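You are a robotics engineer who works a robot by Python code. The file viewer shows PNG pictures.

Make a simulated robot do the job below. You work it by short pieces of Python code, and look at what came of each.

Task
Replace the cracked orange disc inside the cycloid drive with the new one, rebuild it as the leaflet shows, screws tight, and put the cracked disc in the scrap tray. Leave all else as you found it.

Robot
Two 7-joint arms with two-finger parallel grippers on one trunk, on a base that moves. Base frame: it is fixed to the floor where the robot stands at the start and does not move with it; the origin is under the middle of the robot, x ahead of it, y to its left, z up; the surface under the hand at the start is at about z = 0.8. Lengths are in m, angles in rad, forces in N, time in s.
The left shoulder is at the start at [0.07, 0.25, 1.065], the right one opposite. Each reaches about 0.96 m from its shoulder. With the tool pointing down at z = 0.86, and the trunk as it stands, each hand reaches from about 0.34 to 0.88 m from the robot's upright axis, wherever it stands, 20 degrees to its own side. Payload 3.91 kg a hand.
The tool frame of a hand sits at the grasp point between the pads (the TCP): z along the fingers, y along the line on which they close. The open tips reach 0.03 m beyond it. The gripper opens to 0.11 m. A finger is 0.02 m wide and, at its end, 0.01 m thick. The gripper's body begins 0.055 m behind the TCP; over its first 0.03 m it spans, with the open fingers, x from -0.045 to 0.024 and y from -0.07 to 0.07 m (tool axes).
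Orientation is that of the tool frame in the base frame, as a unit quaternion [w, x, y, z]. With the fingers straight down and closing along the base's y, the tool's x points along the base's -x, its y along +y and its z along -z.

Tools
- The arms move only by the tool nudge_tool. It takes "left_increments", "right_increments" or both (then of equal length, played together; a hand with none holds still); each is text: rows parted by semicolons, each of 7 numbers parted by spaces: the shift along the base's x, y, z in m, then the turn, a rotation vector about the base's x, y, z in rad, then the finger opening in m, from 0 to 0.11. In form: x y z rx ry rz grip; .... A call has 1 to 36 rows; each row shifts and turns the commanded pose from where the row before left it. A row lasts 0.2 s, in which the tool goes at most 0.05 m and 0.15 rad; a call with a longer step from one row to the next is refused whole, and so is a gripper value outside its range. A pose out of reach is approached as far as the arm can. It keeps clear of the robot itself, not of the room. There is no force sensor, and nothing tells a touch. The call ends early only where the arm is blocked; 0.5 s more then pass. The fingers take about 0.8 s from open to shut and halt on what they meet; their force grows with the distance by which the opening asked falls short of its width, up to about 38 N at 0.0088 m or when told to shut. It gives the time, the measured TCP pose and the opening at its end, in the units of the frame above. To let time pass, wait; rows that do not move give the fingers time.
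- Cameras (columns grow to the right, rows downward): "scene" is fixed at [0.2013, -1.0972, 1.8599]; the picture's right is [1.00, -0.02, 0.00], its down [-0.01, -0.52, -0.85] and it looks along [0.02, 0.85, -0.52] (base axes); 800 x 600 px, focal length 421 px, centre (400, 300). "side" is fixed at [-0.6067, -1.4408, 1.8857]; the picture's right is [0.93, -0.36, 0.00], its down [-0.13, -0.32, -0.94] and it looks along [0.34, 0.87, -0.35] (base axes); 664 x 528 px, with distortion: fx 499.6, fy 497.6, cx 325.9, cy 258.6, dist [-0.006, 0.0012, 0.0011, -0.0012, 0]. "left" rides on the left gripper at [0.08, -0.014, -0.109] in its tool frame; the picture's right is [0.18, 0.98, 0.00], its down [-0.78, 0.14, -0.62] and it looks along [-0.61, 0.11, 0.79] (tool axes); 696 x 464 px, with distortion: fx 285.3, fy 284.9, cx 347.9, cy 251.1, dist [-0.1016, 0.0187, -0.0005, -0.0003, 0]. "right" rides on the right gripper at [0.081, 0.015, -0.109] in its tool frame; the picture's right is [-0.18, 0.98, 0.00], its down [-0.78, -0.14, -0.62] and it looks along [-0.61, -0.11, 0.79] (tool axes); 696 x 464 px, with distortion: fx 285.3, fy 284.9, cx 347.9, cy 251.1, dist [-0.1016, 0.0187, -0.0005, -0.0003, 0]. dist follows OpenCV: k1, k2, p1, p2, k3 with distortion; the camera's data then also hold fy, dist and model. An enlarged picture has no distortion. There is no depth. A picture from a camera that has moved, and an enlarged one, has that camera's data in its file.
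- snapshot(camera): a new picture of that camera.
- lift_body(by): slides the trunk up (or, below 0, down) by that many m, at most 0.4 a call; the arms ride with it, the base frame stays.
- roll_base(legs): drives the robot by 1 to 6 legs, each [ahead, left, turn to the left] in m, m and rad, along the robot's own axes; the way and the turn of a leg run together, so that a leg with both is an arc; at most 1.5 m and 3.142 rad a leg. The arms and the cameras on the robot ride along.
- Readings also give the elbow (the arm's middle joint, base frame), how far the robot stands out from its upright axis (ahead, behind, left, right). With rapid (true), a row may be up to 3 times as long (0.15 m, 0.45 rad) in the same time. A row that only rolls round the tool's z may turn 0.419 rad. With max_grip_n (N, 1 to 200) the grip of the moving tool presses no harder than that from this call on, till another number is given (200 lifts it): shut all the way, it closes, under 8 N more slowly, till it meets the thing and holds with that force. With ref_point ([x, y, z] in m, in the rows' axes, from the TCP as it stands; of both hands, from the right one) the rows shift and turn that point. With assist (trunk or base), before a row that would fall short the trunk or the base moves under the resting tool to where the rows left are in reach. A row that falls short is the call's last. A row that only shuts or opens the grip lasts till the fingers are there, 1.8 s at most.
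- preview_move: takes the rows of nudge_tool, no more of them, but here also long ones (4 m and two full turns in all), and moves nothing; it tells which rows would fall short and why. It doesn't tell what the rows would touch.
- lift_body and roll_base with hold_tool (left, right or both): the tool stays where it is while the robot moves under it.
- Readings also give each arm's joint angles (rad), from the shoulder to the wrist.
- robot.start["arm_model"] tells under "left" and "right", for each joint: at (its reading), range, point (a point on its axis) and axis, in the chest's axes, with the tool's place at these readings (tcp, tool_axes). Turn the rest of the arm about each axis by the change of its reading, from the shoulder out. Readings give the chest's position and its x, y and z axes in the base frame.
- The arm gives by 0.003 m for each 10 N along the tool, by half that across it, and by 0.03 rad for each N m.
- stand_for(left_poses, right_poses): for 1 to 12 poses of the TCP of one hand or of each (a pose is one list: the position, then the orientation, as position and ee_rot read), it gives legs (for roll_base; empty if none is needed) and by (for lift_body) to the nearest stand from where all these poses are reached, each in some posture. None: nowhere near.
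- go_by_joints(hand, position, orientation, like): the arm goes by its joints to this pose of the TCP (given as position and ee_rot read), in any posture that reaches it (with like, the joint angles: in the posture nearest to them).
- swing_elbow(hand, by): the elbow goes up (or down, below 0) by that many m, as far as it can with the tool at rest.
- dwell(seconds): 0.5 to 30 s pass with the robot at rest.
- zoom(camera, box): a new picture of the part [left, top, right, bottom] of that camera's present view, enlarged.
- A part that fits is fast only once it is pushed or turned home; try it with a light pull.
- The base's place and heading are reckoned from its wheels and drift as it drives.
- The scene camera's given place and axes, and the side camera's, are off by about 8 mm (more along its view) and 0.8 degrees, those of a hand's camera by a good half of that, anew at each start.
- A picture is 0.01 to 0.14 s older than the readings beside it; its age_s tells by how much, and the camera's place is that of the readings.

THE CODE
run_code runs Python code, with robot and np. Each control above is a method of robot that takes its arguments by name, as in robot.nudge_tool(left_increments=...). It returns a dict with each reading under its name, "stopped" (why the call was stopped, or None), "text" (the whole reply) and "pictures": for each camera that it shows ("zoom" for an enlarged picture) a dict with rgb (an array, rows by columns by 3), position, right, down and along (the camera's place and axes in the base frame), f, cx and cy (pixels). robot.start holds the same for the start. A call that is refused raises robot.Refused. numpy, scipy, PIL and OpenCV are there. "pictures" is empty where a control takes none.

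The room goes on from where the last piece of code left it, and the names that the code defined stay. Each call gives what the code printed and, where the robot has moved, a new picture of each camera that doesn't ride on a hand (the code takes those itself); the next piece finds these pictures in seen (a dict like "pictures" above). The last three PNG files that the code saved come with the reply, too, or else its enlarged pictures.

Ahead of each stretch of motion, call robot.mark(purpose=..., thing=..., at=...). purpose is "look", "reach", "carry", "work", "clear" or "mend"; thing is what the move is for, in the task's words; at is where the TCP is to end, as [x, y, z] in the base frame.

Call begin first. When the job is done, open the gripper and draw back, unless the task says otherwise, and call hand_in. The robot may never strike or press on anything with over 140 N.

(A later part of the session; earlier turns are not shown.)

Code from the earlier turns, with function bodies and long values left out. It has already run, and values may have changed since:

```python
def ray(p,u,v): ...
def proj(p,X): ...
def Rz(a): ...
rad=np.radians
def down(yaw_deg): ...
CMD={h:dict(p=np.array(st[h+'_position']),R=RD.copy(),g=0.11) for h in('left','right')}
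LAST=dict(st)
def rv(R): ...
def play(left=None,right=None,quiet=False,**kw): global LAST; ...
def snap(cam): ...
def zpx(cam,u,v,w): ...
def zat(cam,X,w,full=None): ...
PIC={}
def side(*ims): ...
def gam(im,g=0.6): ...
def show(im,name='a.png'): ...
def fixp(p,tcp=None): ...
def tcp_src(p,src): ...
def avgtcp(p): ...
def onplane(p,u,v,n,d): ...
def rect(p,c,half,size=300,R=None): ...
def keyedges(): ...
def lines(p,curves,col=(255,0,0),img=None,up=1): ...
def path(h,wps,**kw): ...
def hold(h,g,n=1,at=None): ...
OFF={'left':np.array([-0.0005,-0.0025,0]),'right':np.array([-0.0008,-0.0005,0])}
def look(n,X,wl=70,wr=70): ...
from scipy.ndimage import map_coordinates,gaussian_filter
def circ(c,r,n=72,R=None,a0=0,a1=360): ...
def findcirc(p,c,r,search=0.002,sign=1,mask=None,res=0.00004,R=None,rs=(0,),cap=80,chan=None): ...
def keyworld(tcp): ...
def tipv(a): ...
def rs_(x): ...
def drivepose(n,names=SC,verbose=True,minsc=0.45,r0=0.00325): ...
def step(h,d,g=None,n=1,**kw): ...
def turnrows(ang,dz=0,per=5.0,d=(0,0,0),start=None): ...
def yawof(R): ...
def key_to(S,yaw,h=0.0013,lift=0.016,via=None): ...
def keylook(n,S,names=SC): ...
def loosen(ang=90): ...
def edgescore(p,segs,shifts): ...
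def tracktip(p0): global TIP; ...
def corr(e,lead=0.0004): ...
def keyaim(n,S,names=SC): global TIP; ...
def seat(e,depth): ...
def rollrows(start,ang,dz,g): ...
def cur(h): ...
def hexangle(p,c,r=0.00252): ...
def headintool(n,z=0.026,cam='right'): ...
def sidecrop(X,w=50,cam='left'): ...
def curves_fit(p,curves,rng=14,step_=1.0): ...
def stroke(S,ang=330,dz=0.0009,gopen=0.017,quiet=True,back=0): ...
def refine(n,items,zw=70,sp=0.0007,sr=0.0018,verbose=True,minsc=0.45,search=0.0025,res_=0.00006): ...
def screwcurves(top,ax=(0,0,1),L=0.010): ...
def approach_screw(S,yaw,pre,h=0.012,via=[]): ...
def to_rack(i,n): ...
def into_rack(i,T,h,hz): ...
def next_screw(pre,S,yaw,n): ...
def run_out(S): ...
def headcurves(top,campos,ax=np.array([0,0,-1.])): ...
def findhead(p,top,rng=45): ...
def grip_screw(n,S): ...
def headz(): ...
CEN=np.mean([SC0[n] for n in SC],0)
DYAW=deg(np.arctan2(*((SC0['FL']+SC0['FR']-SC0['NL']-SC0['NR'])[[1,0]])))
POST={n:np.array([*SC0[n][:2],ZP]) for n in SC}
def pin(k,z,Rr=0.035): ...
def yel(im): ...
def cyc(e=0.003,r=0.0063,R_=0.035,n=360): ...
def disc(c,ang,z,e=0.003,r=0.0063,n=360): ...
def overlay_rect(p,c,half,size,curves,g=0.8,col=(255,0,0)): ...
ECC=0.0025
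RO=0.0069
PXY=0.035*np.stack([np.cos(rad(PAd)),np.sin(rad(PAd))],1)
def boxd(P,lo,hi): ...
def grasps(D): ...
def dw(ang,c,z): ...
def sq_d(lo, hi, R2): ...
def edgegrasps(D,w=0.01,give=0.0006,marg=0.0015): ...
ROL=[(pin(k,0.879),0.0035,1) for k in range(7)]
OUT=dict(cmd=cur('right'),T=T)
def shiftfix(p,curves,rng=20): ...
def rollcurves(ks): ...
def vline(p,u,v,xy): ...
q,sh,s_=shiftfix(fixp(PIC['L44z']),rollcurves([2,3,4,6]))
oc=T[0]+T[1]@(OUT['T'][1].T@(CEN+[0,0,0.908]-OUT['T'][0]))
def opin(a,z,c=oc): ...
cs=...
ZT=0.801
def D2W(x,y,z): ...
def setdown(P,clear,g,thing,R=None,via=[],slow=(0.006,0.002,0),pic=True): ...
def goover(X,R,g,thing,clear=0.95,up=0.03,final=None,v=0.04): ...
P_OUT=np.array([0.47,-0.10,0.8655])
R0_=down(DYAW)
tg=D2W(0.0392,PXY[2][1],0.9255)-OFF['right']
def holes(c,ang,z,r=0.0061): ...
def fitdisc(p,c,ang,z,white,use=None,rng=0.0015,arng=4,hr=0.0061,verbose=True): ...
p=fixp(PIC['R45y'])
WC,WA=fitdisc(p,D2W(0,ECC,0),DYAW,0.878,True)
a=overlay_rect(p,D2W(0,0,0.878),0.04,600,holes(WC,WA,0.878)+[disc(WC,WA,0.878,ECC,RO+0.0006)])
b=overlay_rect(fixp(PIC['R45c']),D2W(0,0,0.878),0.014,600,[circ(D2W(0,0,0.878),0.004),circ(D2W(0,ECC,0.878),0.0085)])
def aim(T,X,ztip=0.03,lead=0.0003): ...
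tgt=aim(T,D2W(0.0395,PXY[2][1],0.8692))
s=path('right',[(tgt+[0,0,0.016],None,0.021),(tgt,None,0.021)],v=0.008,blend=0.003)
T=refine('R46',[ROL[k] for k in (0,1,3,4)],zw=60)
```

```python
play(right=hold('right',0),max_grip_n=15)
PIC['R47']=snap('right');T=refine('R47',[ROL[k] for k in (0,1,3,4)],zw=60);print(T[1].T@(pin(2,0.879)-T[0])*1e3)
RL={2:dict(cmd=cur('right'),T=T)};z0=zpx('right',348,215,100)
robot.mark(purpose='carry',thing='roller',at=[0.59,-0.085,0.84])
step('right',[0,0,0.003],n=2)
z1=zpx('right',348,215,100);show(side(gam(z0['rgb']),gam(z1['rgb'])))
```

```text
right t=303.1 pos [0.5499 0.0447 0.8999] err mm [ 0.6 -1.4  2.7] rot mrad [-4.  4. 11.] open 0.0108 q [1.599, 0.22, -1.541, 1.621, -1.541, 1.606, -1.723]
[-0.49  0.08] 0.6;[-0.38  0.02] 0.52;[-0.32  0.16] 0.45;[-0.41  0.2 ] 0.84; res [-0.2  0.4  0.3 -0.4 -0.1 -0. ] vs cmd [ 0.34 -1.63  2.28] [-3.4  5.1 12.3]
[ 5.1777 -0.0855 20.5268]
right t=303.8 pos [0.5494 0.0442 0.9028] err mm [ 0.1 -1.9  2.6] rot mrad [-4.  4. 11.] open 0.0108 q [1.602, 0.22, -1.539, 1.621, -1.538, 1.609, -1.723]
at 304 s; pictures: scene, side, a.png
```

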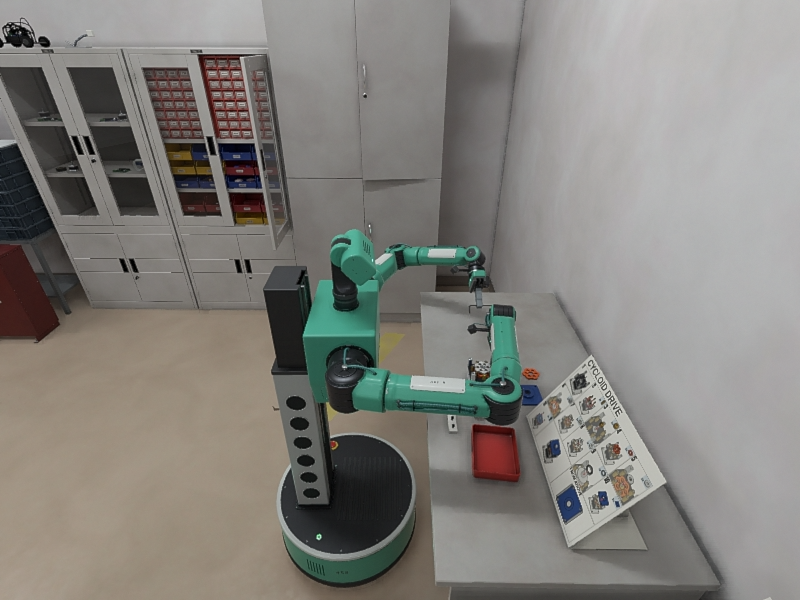

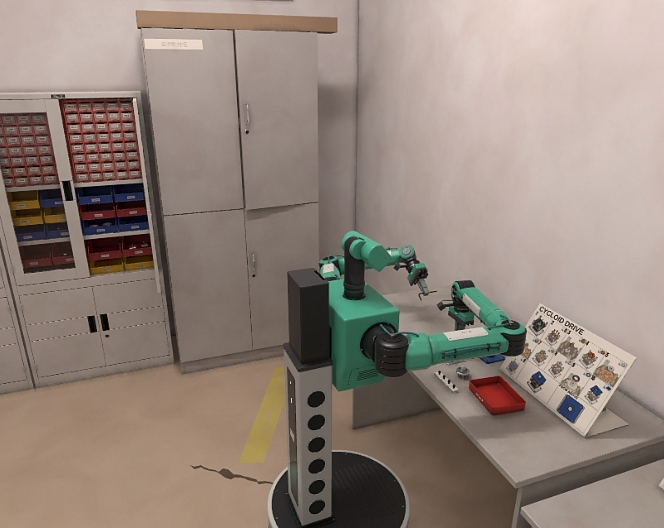

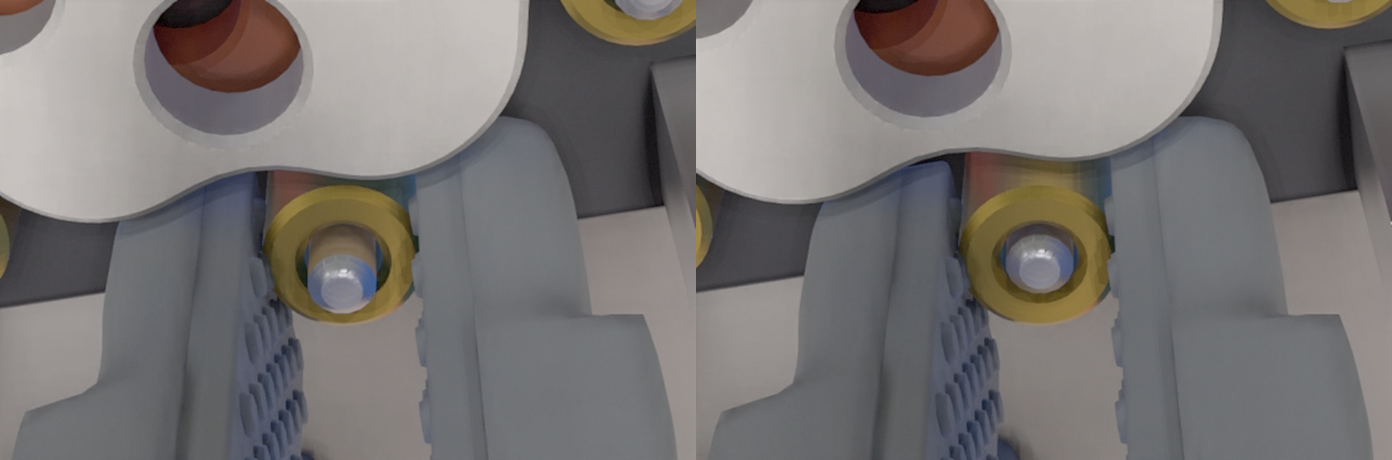

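```python
c=RL[2]['cmd'][0]
play(right=path('right',[(c+[0,0,0.029],None,0)],v=0.007),quiet=True)
zs=c[2]-(0.858-ZT)-0.0006
RL[2]['set']=setdown([0.59,-0.085,zs],c[2]+0.038,0.021,'roller')
OFF['right']=np.array([0.0003,-0.0016,0.0022])
tg=D2W(-0.0392,PXY[5][1],0.9255)-OFF['right']
goover(tg,R0_,0.021,'roller',clear=0.94,up=0.016,final=tg-[0,0,0.026])
look('48',D2W(-0.02,0,0.878),120,200)
show(side(gam(PIC['L48z']['rgb']),gam(PIC['R48z']['rgb'])));show(side(gam(RL[2]['set']['pic']['rgb']),gam(RL[2]['set']['pic2']['rgb']))[::2,::2],'b.png')
```

```text
right t=308.3 pos [ 0.5909 -0.0866  0.8425] err mm [ 0.9 -1.6  2.9] rot mrad [-2.  4. 11.] open 0.0108 q [1.515, 0.494, -1.573, 1.681, -1.623, 1.55, -1.937]
set err [ 0.6794 -1.8842  2.5495]
right t=311.6 pos [0.4701 0.0471 0.9242] err mm [-0.7 -1.   0.9] rot mrad [-4.  4. 11.] open 0.0209 q [1.644, 0.232, -1.518, 1.84, -1.482, 1.62, -1.513]
at 312 s; pictures: scene, side, a.png, b.png
```

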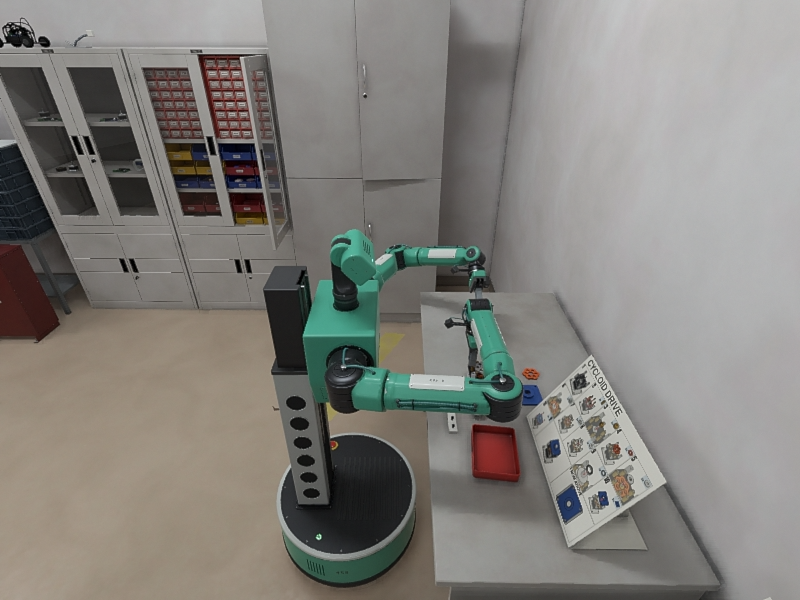

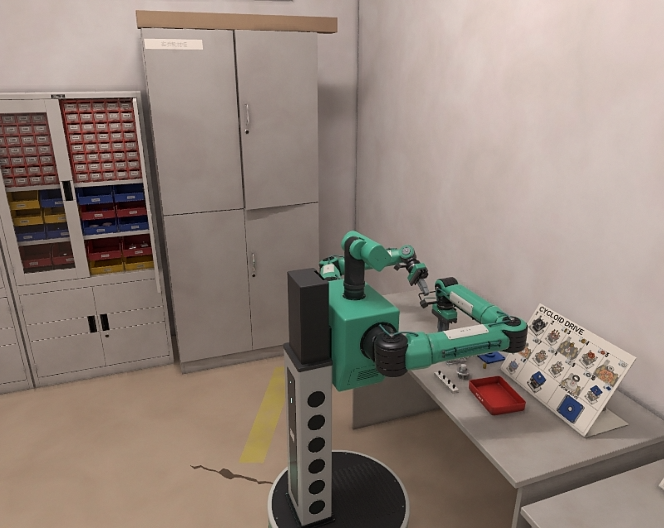

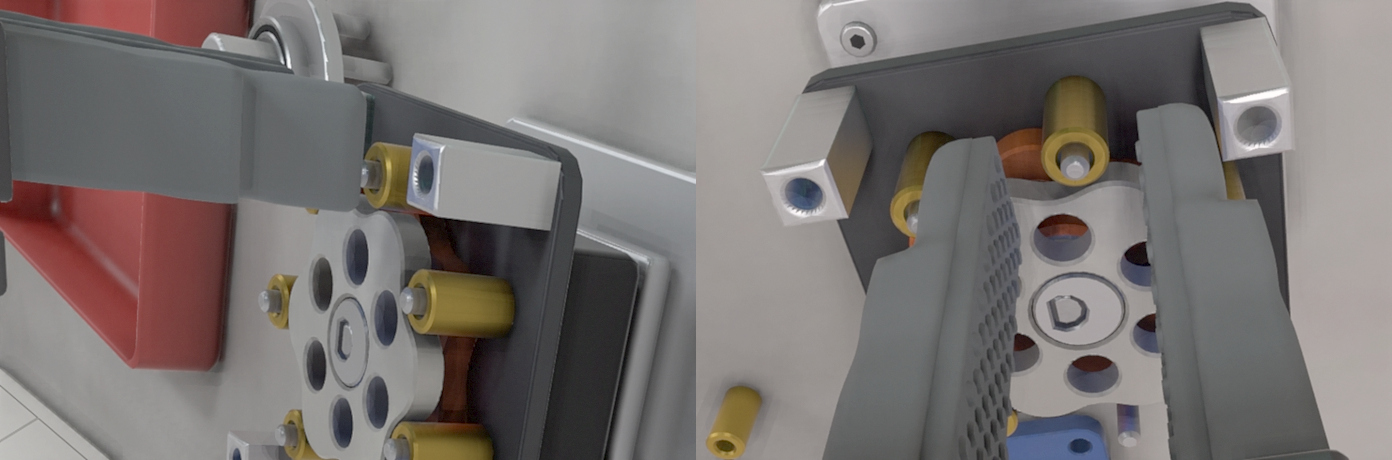

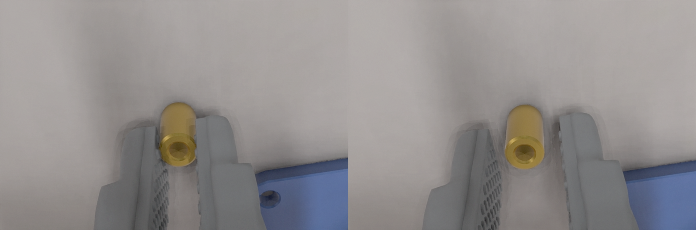

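```python
T=refine('R48',[ROL[5]],zw=60)
for n in ('NL','NR'):
    z=zat('right',POST[n],60,fixp(PIC['R48']));c_,r_,s_=findcirc(fixp(z),POST[n],0.004,0.002,sign=1,rs=np.arange(-10,10)*1e-4,res=0.00006);print((c_-POST[n])*1e3,r_,s_)
tgt=aim(T,D2W(-0.0395,PXY[5][1],0.8692))
s=path('right',[(tgt+[0,0,0.016],None,0.021),(tgt,None,0.021)],v=0.008,blend=0.003)
play(right=s+hold('right',0,1,s[-1]),max_grip_n=15)
look('49',D2W(-0.034,0.008,0.876),90,120);show(side(gam(PIC['L49z']['rgb']),gam(PIC['R49z']['rgb'])))
T=refine('R49',[ROL[5]],zw=60,minsc=0.3);h=T[1].T@(pin(5,0.879)-T[0]);print(h*1e3)
RL[5]=dict(cmd=cur('right'),T=T)
assert 0.0098<LAST['right_opening']<0.0118 and abs(h[0]+0.0054)<0.002
c=RL[5]['cmd'][0]
robot.mark(purpose='carry',thing='roller',at=[0.40,0.0,0.84])
play(right=path('right',[(c+[0,0,0.029],None,0)],v=0.007),quiet=True)
RL[5]['set']=setdown([0.40,0.0,c[2]-(0.858-ZT)-0.0006],c[2]+0.038,0.021,'roller')
show(side(gam(RL[5]['set']['pic']['rgb']),gam(RL[5]['set']['pic2']['rgb']))[::2,::2],'b.png')
```

```text
[-0.82  0.25] 0.62; res [-0.   0.1] vs cmd [-0.07 -0.21  1.24] [-4.3  5.1 12.2]
[-1.1545 -0.3433  0.    ] 0.0036 0.3727126631528517
[-1.3798  0.9034  0.    ] 0.0032 0.7052752897295331
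aim [  0.2198  -1.253  -25.344 ]
right t=313.8 pos [0.4708 0.0477 0.9008] err mm [-0.1  0.5  2.8] rot mrad [ 2.  4. 13.] open 0.0106 q [1.611, 0.243, -1.545, 1.854, -1.525, 1.59, -1.511]
[-0.34  0.37] 0.56; res [-0.  0.] vs cmd [-0.39 -0.62  3.51] [ 2.   3.2 12.8]
[-5.7269 -0.1271 22.4449]
right t=317.8 pos [ 0.3991 -0.002   0.8428] err mm [-0.9 -2.   2.4] rot mrad [ 2.  2. 13.] open 0.0105 q [1.55, 0.353, -1.634, 2.124, -1.627, 1.518, -1.351]
set err [-0.5875 -1.238   2.732 ]
at 318 s; pictures: scene, side, a.png, b.png
```

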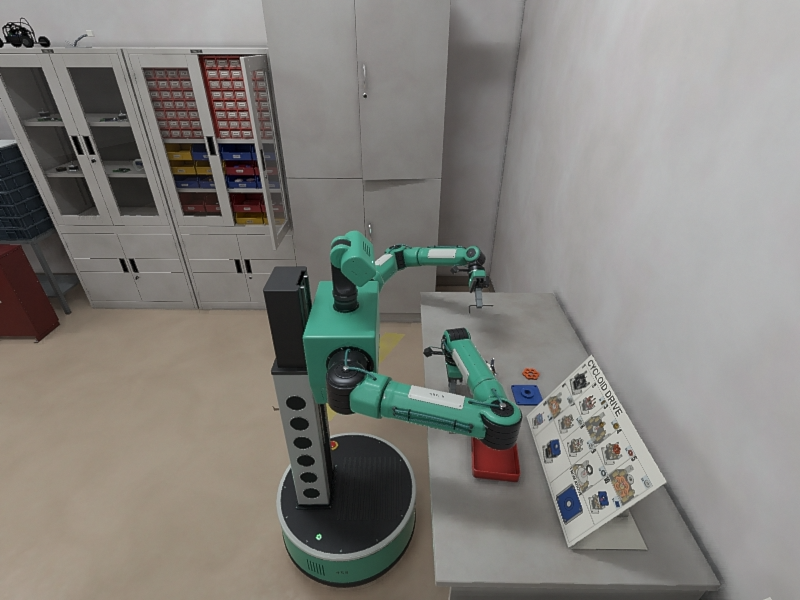

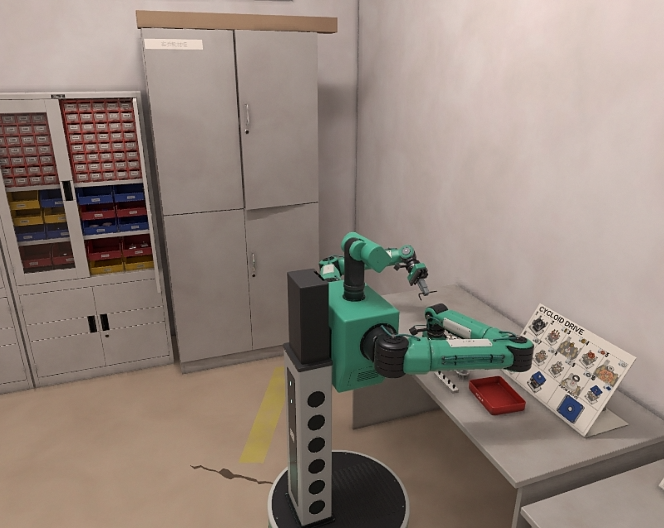

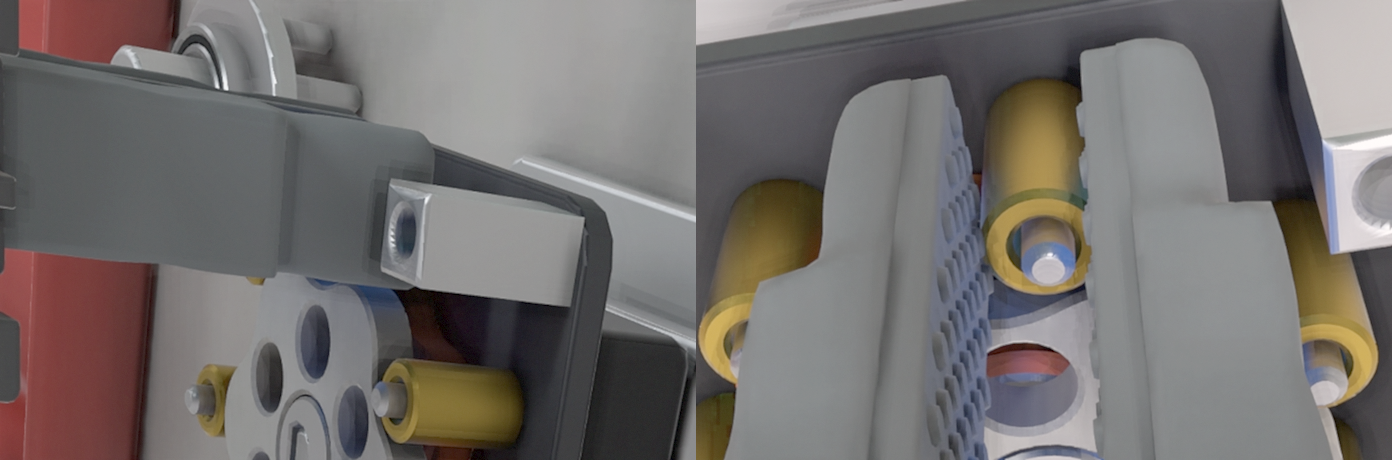

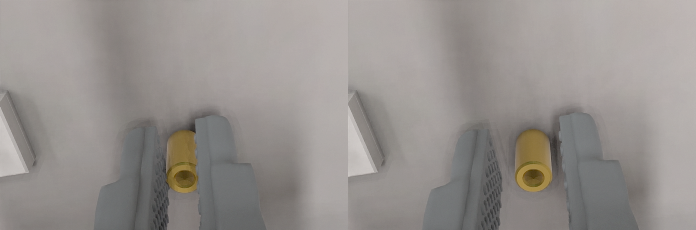

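```python
OFF['right']=np.array([0.0013,-0.0012,0.0022])
RDISC=down(DYAW-90-0.4)
tg=D2W(0,-0.0052,0.925)-OFF['right']
goover(tg,RDISC,0.077,'white disc',clear=0.94,up=0.016,final=tg-[0,0,0.024])
look('50',D2W(0,0,0.878),120,260)
T=refine('R50',[ROL[k] for k in (0,1,3,4,6)],zw=60);print(yawof(T[1])-DYAW)
p=fixp(PIC['R50z']);WC2,WA2=fitdisc(p,D2W(0,ECC,0),DYAW,0.8787,True)
show(side(gam(PIC['L50z']['rgb']),gam(PIC['R50z']['rgb'])))
```

```text
right t=322.5 pos [0.5103 0.0332 0.9252] err mm [ 1.7 -0.4  2.4] rot mrad [-6.  0. 10.] open 0.0777 q [1.7, 0.265, -1.588, 1.763, -1.45, 1.567, -0.047]
[0.38 0.65] 0.64;[0.43 0.76] 0.53;[0.37 0.8 ] 0.76;[0.35 0.82] 0.85;[0.32 0.71] 0.61; res [-0.2 -0.5 -0.1  0.4  0.2 -0.2 -0.1  0.3  0.2 -0. ] vs cmd [ 1.28 -1.56  2.27] [-4.5 -0.6  9.7]
-89.84472258813716
disc fit [-0.2  -0.15 -0.07] 0.66
at 323 s; pictures: scene, side, a.png
```

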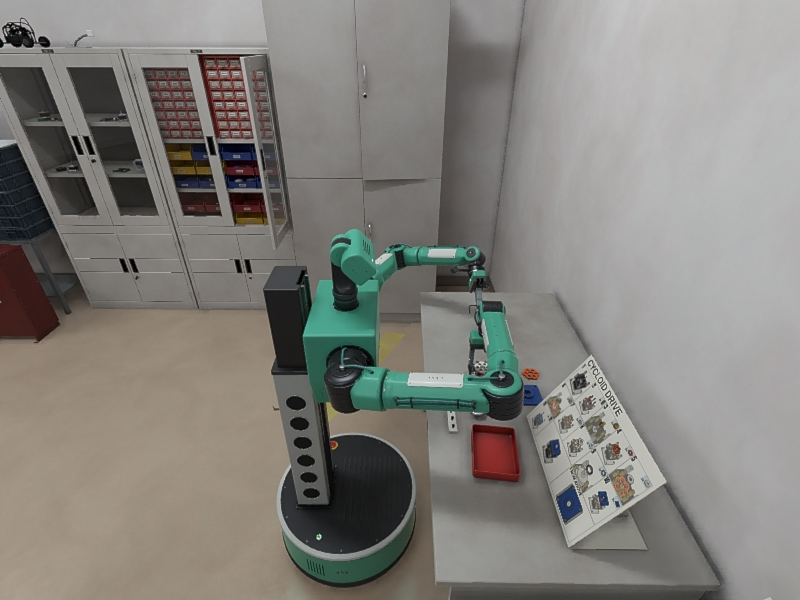

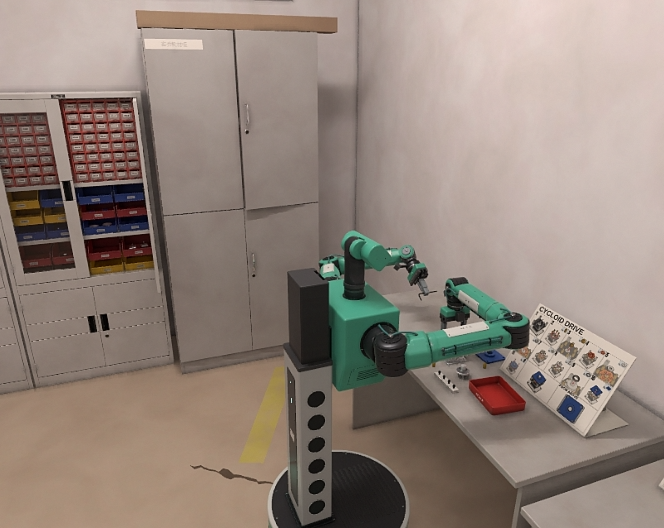

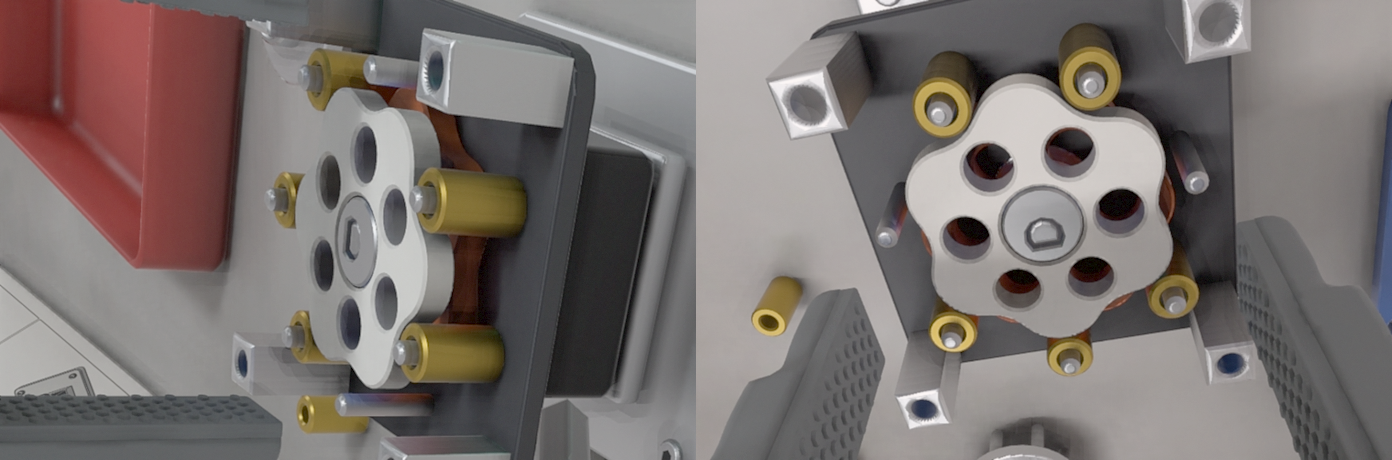

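```python
def W2D(X): return Rz(-rad(DYAW))@(np.array(X)-CEN)
def fingers(T,op,z=0.03,w=0.01):
    out=[]
    for sy in(1,-1):
        out.append(T[0]+np.array([[w,sy*op/2,z],[-w,sy*op/2,z],[-w,sy*(op/2+.01),z],[w,sy*(op/2+.01),z],[w,sy*op/2,z]])@T[1].T)
    return out
tgt=aim(T,D2W(0,-0.0051,0.8712))
play(right=path('right',[(tgt+[0,0,0.014],None,0.077),(tgt,None,0.077)],v=0.008,blend=0.003))
look('51',D2W(0,0,0.878),120,280)
T=refine('R51',[ROL[k] for k in (0,1,3,4,6)],zw=60);print('tip centre in drive',W2D(T[0]+T[1]@[0,0,0.03])*1e3,yawof(T[1])-DYAW)
show(lines(fixp(PIC['R51z']),fingers(T,0.0777+0.0016,w=0.00975),up=1.5))
```

```text
aim [  0.0101   0.5968 -23.8735]
right t=323.9 pos [0.5084 0.0321 0.9007] err mm [-0.2 -1.8  1.8] rot mrad [-6.  0. 10.] open 0.0777 q [1.667, 0.267, -1.613, 1.772, -1.487, 1.539, -0.044]
[-0.56  0.4 ] 0.66;[-0.52  0.44] 0.48;[-0.55  0.5 ] 0.5;[-0.53  0.55] 0.72;[-0.61  0.41] 0.64; res [-0.  -0.1 -0.1  0.2  0.4 -0.3 -0.3  0.7  0.1 -0.3] vs cmd [ 0.63 -1.96  2.27] [-4.  -0.  11.5]
tip centre in drive [ -0.6508  -5.8054 871.1969] -89.74076220087746
at 324 s; pictures: scene, side, a.png
```

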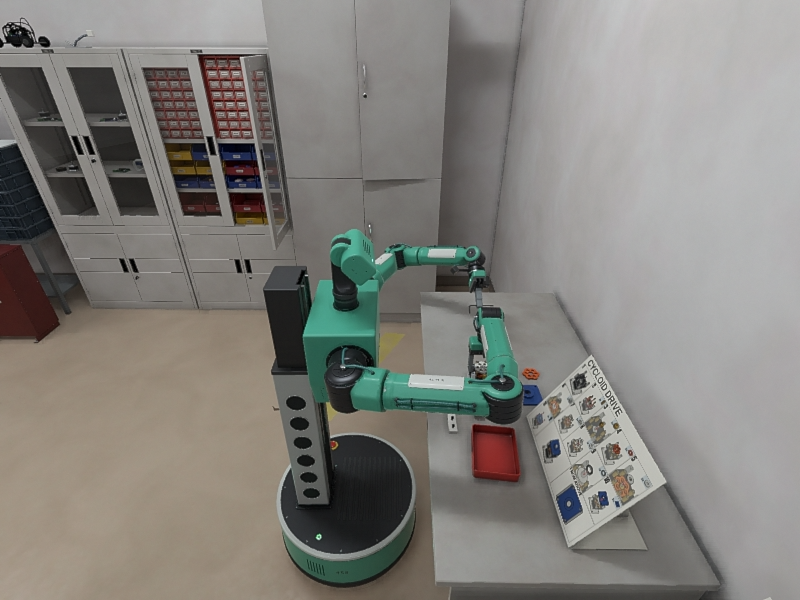

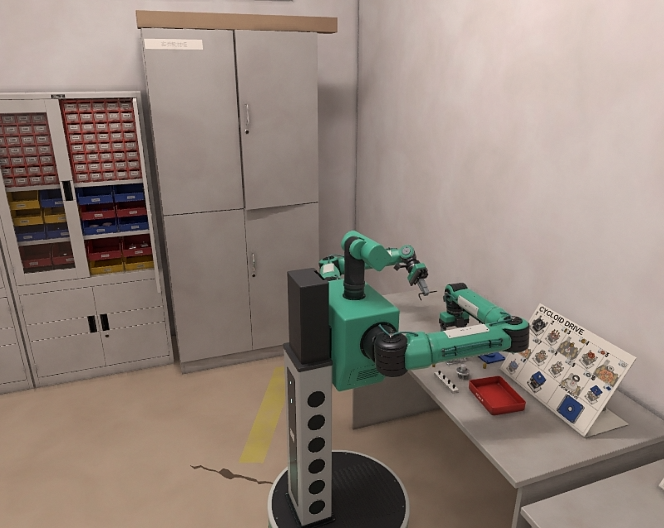

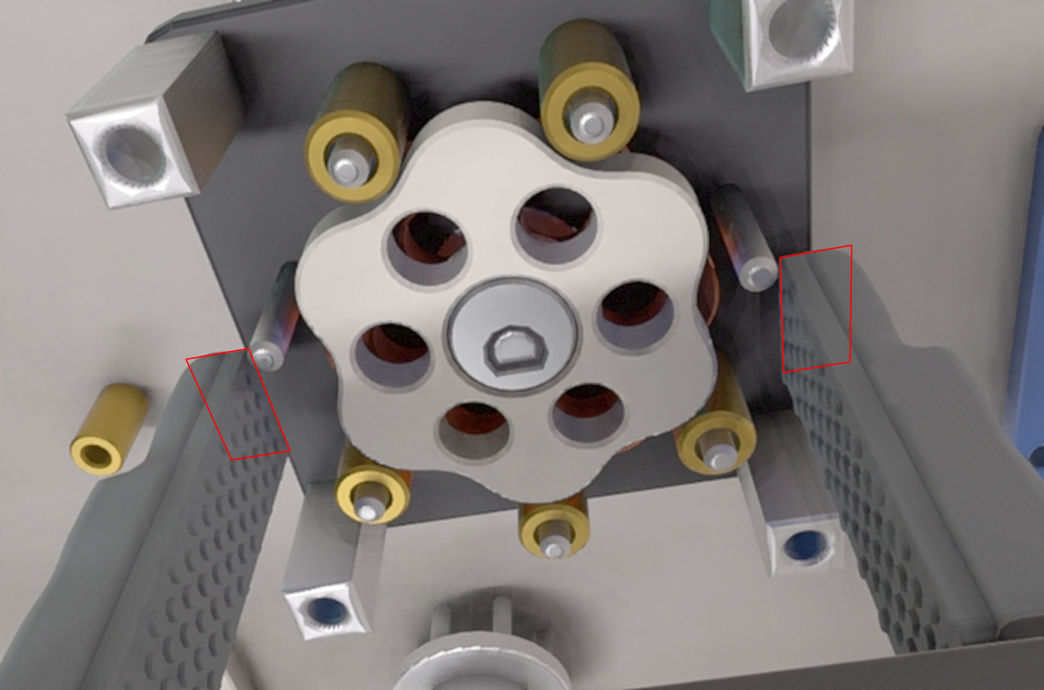

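```python
step('right',[0.0004,0.0005,0],n=2,quiet=True)
def where(n,ks=(0,1,3,4,6),w=280,verbose=False):
    look(n,D2W(0,0,0.878),120,w)
    T=refine('R'+n,[ROL[k] for k in ks],zw=60,verbose=verbose);X=W2D(T[0]+T[1]@[0,0,0.03])
    print('tip centre in drive',np.round(X*1e3,2),'yaw %.2f'%(yawof(T[1])-DYAW),'vs cmd',np.round((T[0]-CMD['right']['p'])*1e3,2),np.round(rv(T[1]@CMD['right']['R'].T)*1e3,1));return T,X
T,X=where('52')
if -0.0056<X[1]<-0.0046:
    play(right=hold('right',0),max_grip_n=20)
    T,X=where('53')
    show(side(gam(PIC['L53z']['rgb']),gam(PIC['R53z']['rgb'])))
```

```text
tip centre in drive [ -0.74  -5.75 871.33] yaw -89.73 vs cmd [ 0.13 -2.41  2.4 ] [-3.9 -0.2 11.6]
at 324 s; pictures: scene, side, 630_zoom.png, 631_zoom.png, 632_zoom.png
```

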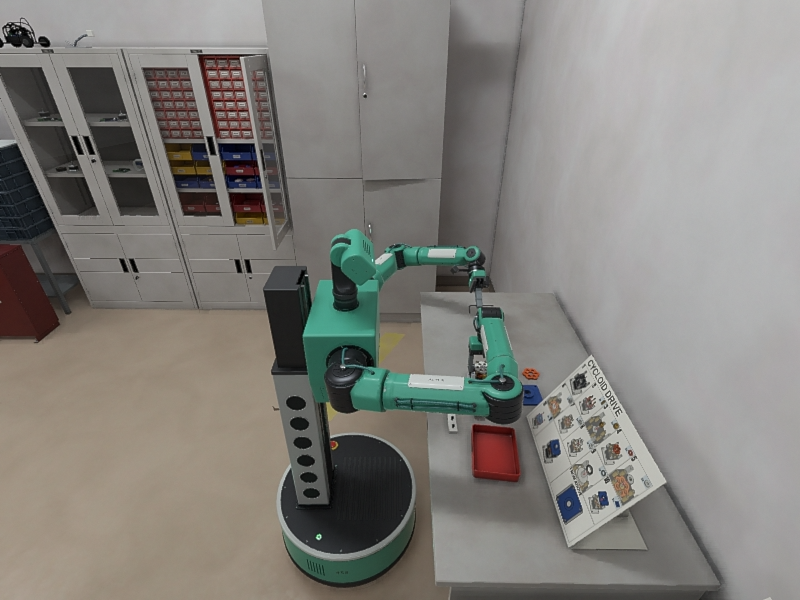

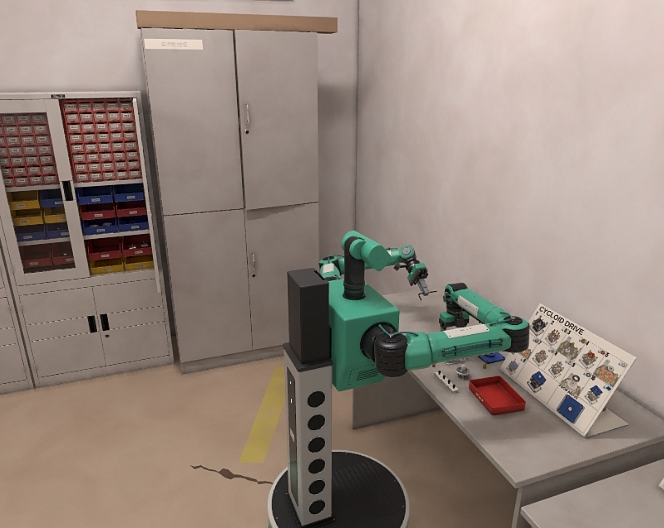

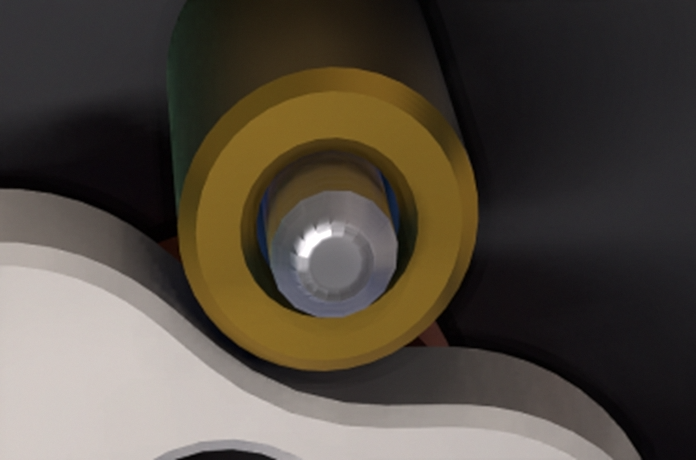

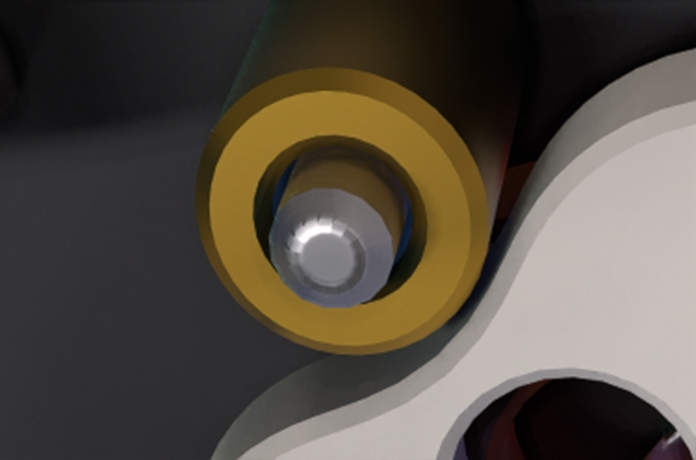

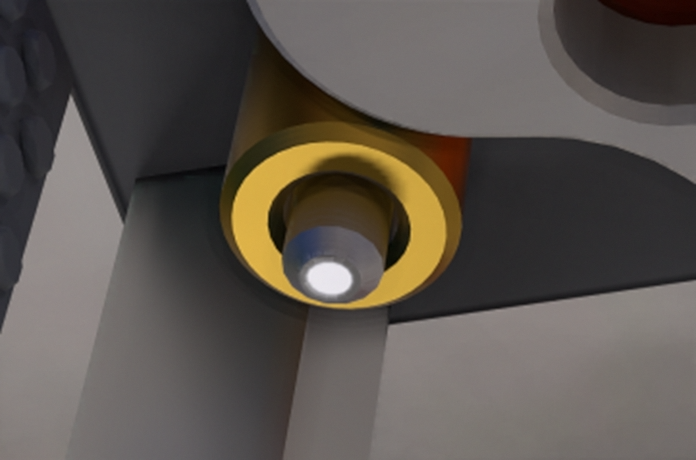

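```python
step('right',[0.0003,0.0004,0],n=1,quiet=True)
T,X=where('52')
if -0.0056<X[1]<-0.0045:
    play(right=hold('right',0),max_grip_n=20)
    T,X=where('53')
    show(side(gam(PIC['L53z']['rgb']),gam(PIC['R53z']['rgb'])))
else: show(gam(PIC['R52z']['rgb'])[::3,::3])
```

```text
tip centre in drive [  0.33  -4.78 871.43] yaw -89.74 vs cmd [ 0.92 -1.85  2.5 ] [-4.6 -0.7 11.5]
right t=326.3 pos [0.5098 0.0324 0.8997] err mm [ 0.5 -2.4  0.8] rot mrad [-6.  3. 10.] open 0.0554 q [1.665, 0.265, -1.611, 1.765, -1.485, 1.539, -0.047]
tip centre in drive [  0.22  -5.15 871.11] yaw -89.80 vs cmd [ 0.94 -2.27  2.18] [-2.7  4.2 10.5]
at 326 s; pictures: scene, side, a.png
```

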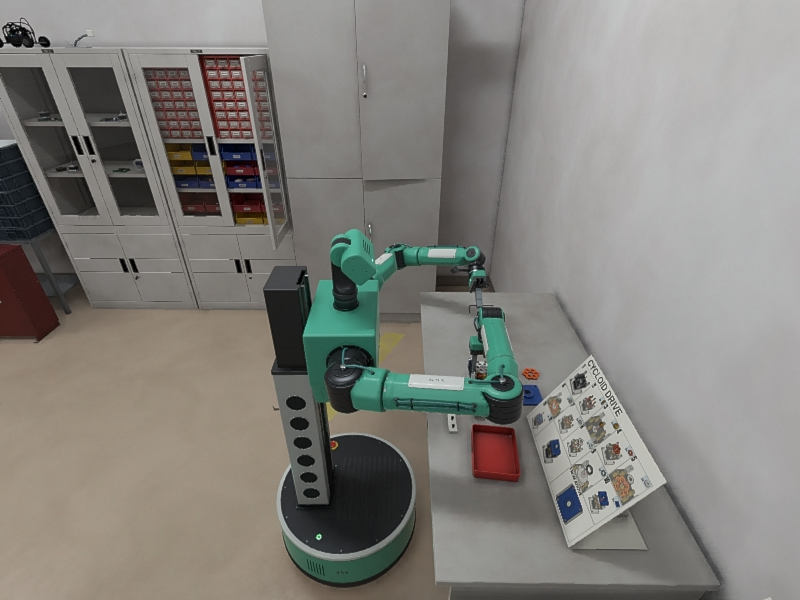

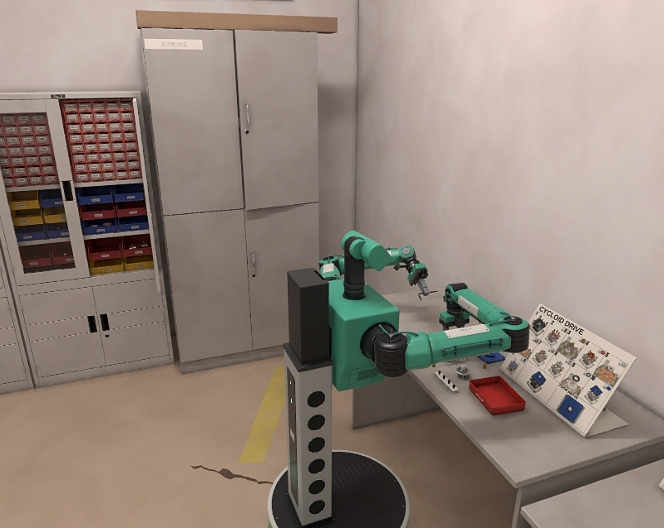

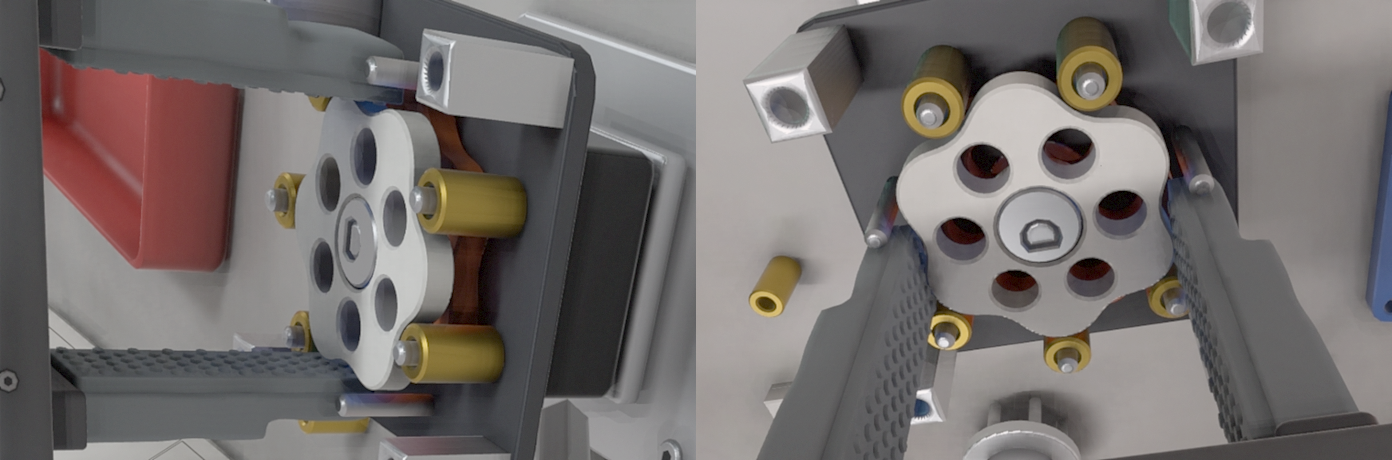

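```python
p=fixp(PIC['R53z']);WC3,WA3=fitdisc(p,D2W(0,ECC,0),DYAW,0.8787,True)
WH=dict(cmd=cur('right'),T=T,c=T[1].T@(WC3-T[0]),a=WA3-yawof(T[1]));print(WH['c']*1e3,WH['a'])
c=CMD['right']['p']
robot.mark(purpose='carry',thing='white disc',at=[0.385,0.075,0.83])
play(right=[(c+[0,y,z],CMD['right']['R'],0) for y,z in((.0002,.001),(.0003,.003),(.0003,.0055),(.0003,.008),(.0003,.010))],quiet=True)
T,X=where('54',(3,4))
show(side(gam(PIC['L54z']['rgb']),gam(PIC['R54z']['rgb'])))
```

```text
disc fit [ 0.03 -0.25  0.04] 0.63
[ 7.3768 -0.1879 22.3883] 89.83758555144333
tip centre in drive [ -1.03  -4.74 881.46] yaw -89.83 vs cmd [-0.31 -2.06  2.54] [-5.1  3.6  9.9]
at 328 s; pictures: scene, side, a.png
```

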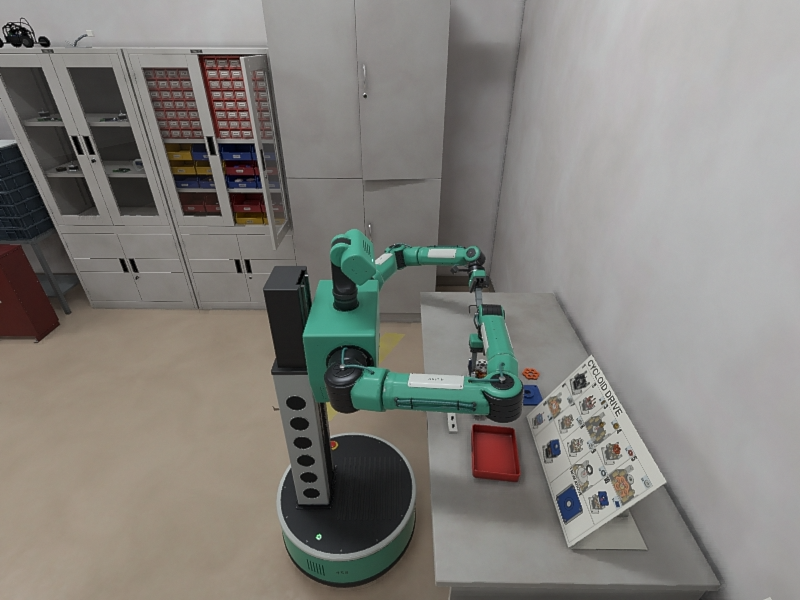

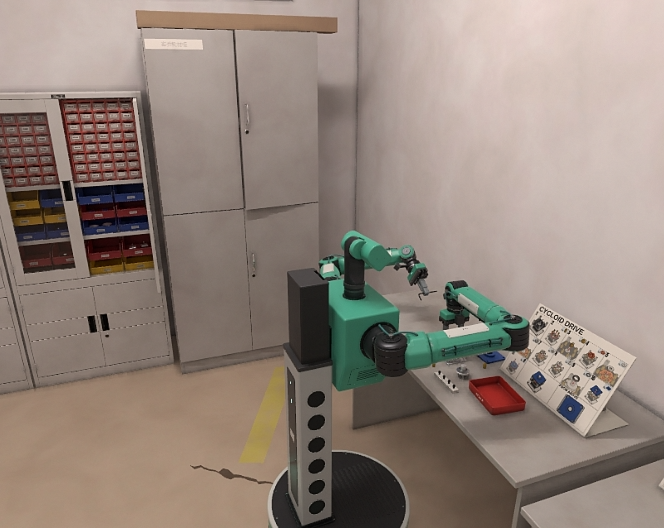

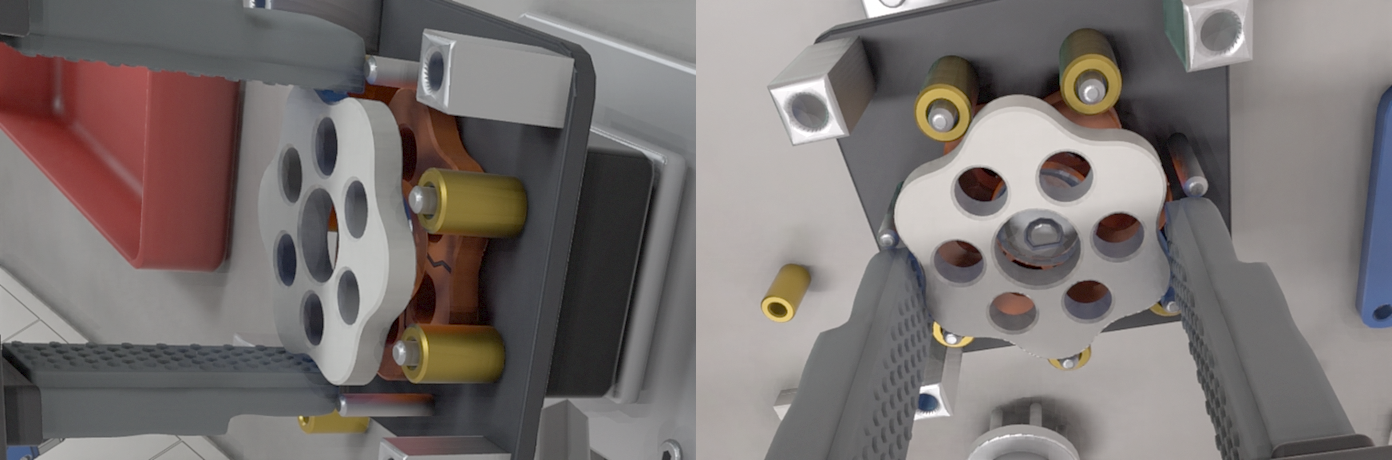

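```python
WH['set']=setdown([0.385,0.075,0.8288],0.932,0.066,'white disc')
tg=D2W(0,ECC,0.925)-OFF['right']
goover(tg,RDISC,0.03,'upper cam',clear=0.935,up=0.012,final=tg-[0,0,0.024])
T,X=where('55',(0,1,3,4,6),w=220)
show(side(gam(PIC['L55z']['rgb']),gam(PIC['R55z']['rgb'])));show(side(gam(WH['set']['pic']['rgb']),gam(WH['set']['pic2']['rgb']))[::2,::2],'b.png')
```

```text
right t=330.3 pos [0.3858 0.0732 0.8307] err mm [ 0.8 -1.8  1.9] rot mrad [-6.  3. 10.] open 0.0554 q [1.597, 0.138, -1.712, 1.998, -1.604, 1.435, 0.318]
set err [ 0.048  -1.981   1.9972]
right t=333.4 pos [0.5085 0.0394 0.9243] err mm [-0.3 -1.9  1.5] rot mrad [-7. -1. 10.] open 0.031 q [1.707, 0.251, -1.585, 1.754, -1.443, 1.569, -0.044]
tip centre in drive [ -1.75   0.71 894.79] yaw -89.70 vs cmd [-0.53 -2.78  1.99] [-5.2 -0.8 12.2]
at 333 s; pictures: scene, side, a.png, b.png
```

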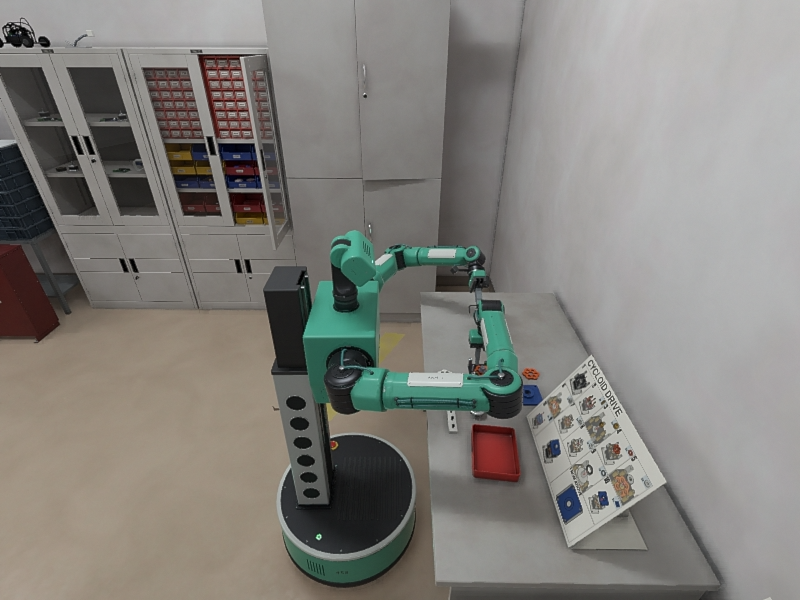

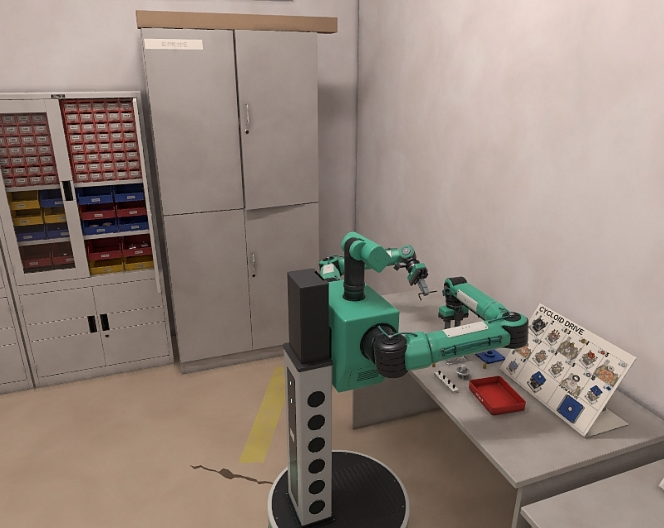

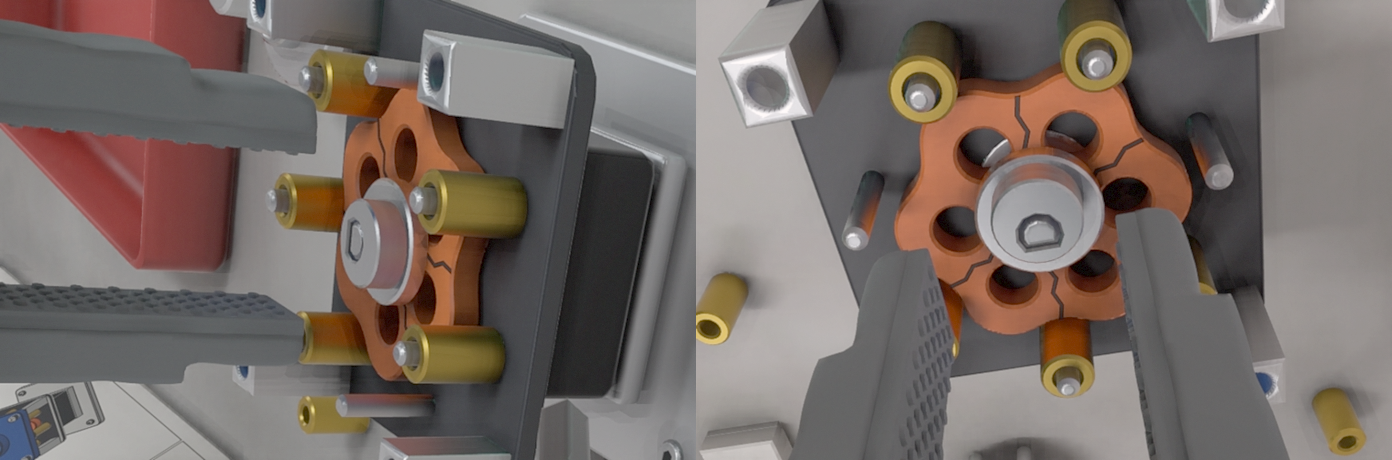

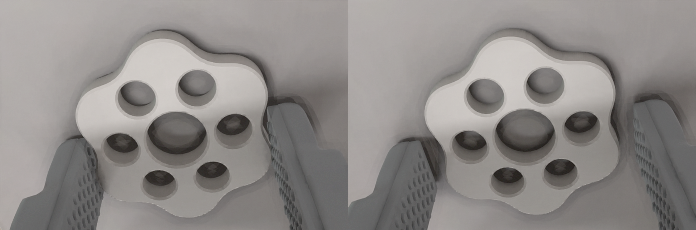

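```python
z=zat('left',D2W(0,0.005,0.872),60,fixp(PIC['L55']));PIC['L55y']=z
q,sh,s_=shiftfix(fixp(z),rollcurves([3,4,0]));print(sh,s_)
cs=[circ(D2W(0,ECC,0.8787),0.0083),circ(D2W(0,ECC,0.8707),0.0088,a0=20,a1=160),circ(D2W(0,0,0.8700),0.0125),circ(D2W(0,0,0.867),0.0125,a0=20,a1=160),dw(30,[0,-ECC],0.8667),dw(30,[0,-ECC],0.8587)[60:200]]+rollcurves([3,4,0])
p=fixp(PIC['R55z']);OC,OA=fitdisc(p,D2W(0,-ECC,0),DYAW+30,0.8667,False)
PIC['R55y']=zat('right',D2W(0,0,0.872),120,fixp(PIC['R55']))
show(side(lines(q,cs,up=1.5)[:,100:900],lines(fixp(PIC['R55y']),cs[:5],up=1.5)[:,150:900]))
```

```text
[3. 1.] 0.39356137450460166
disc fit [-0.04  0.32 -0.28] 0.57
at 333 s; pictures: a.png
```

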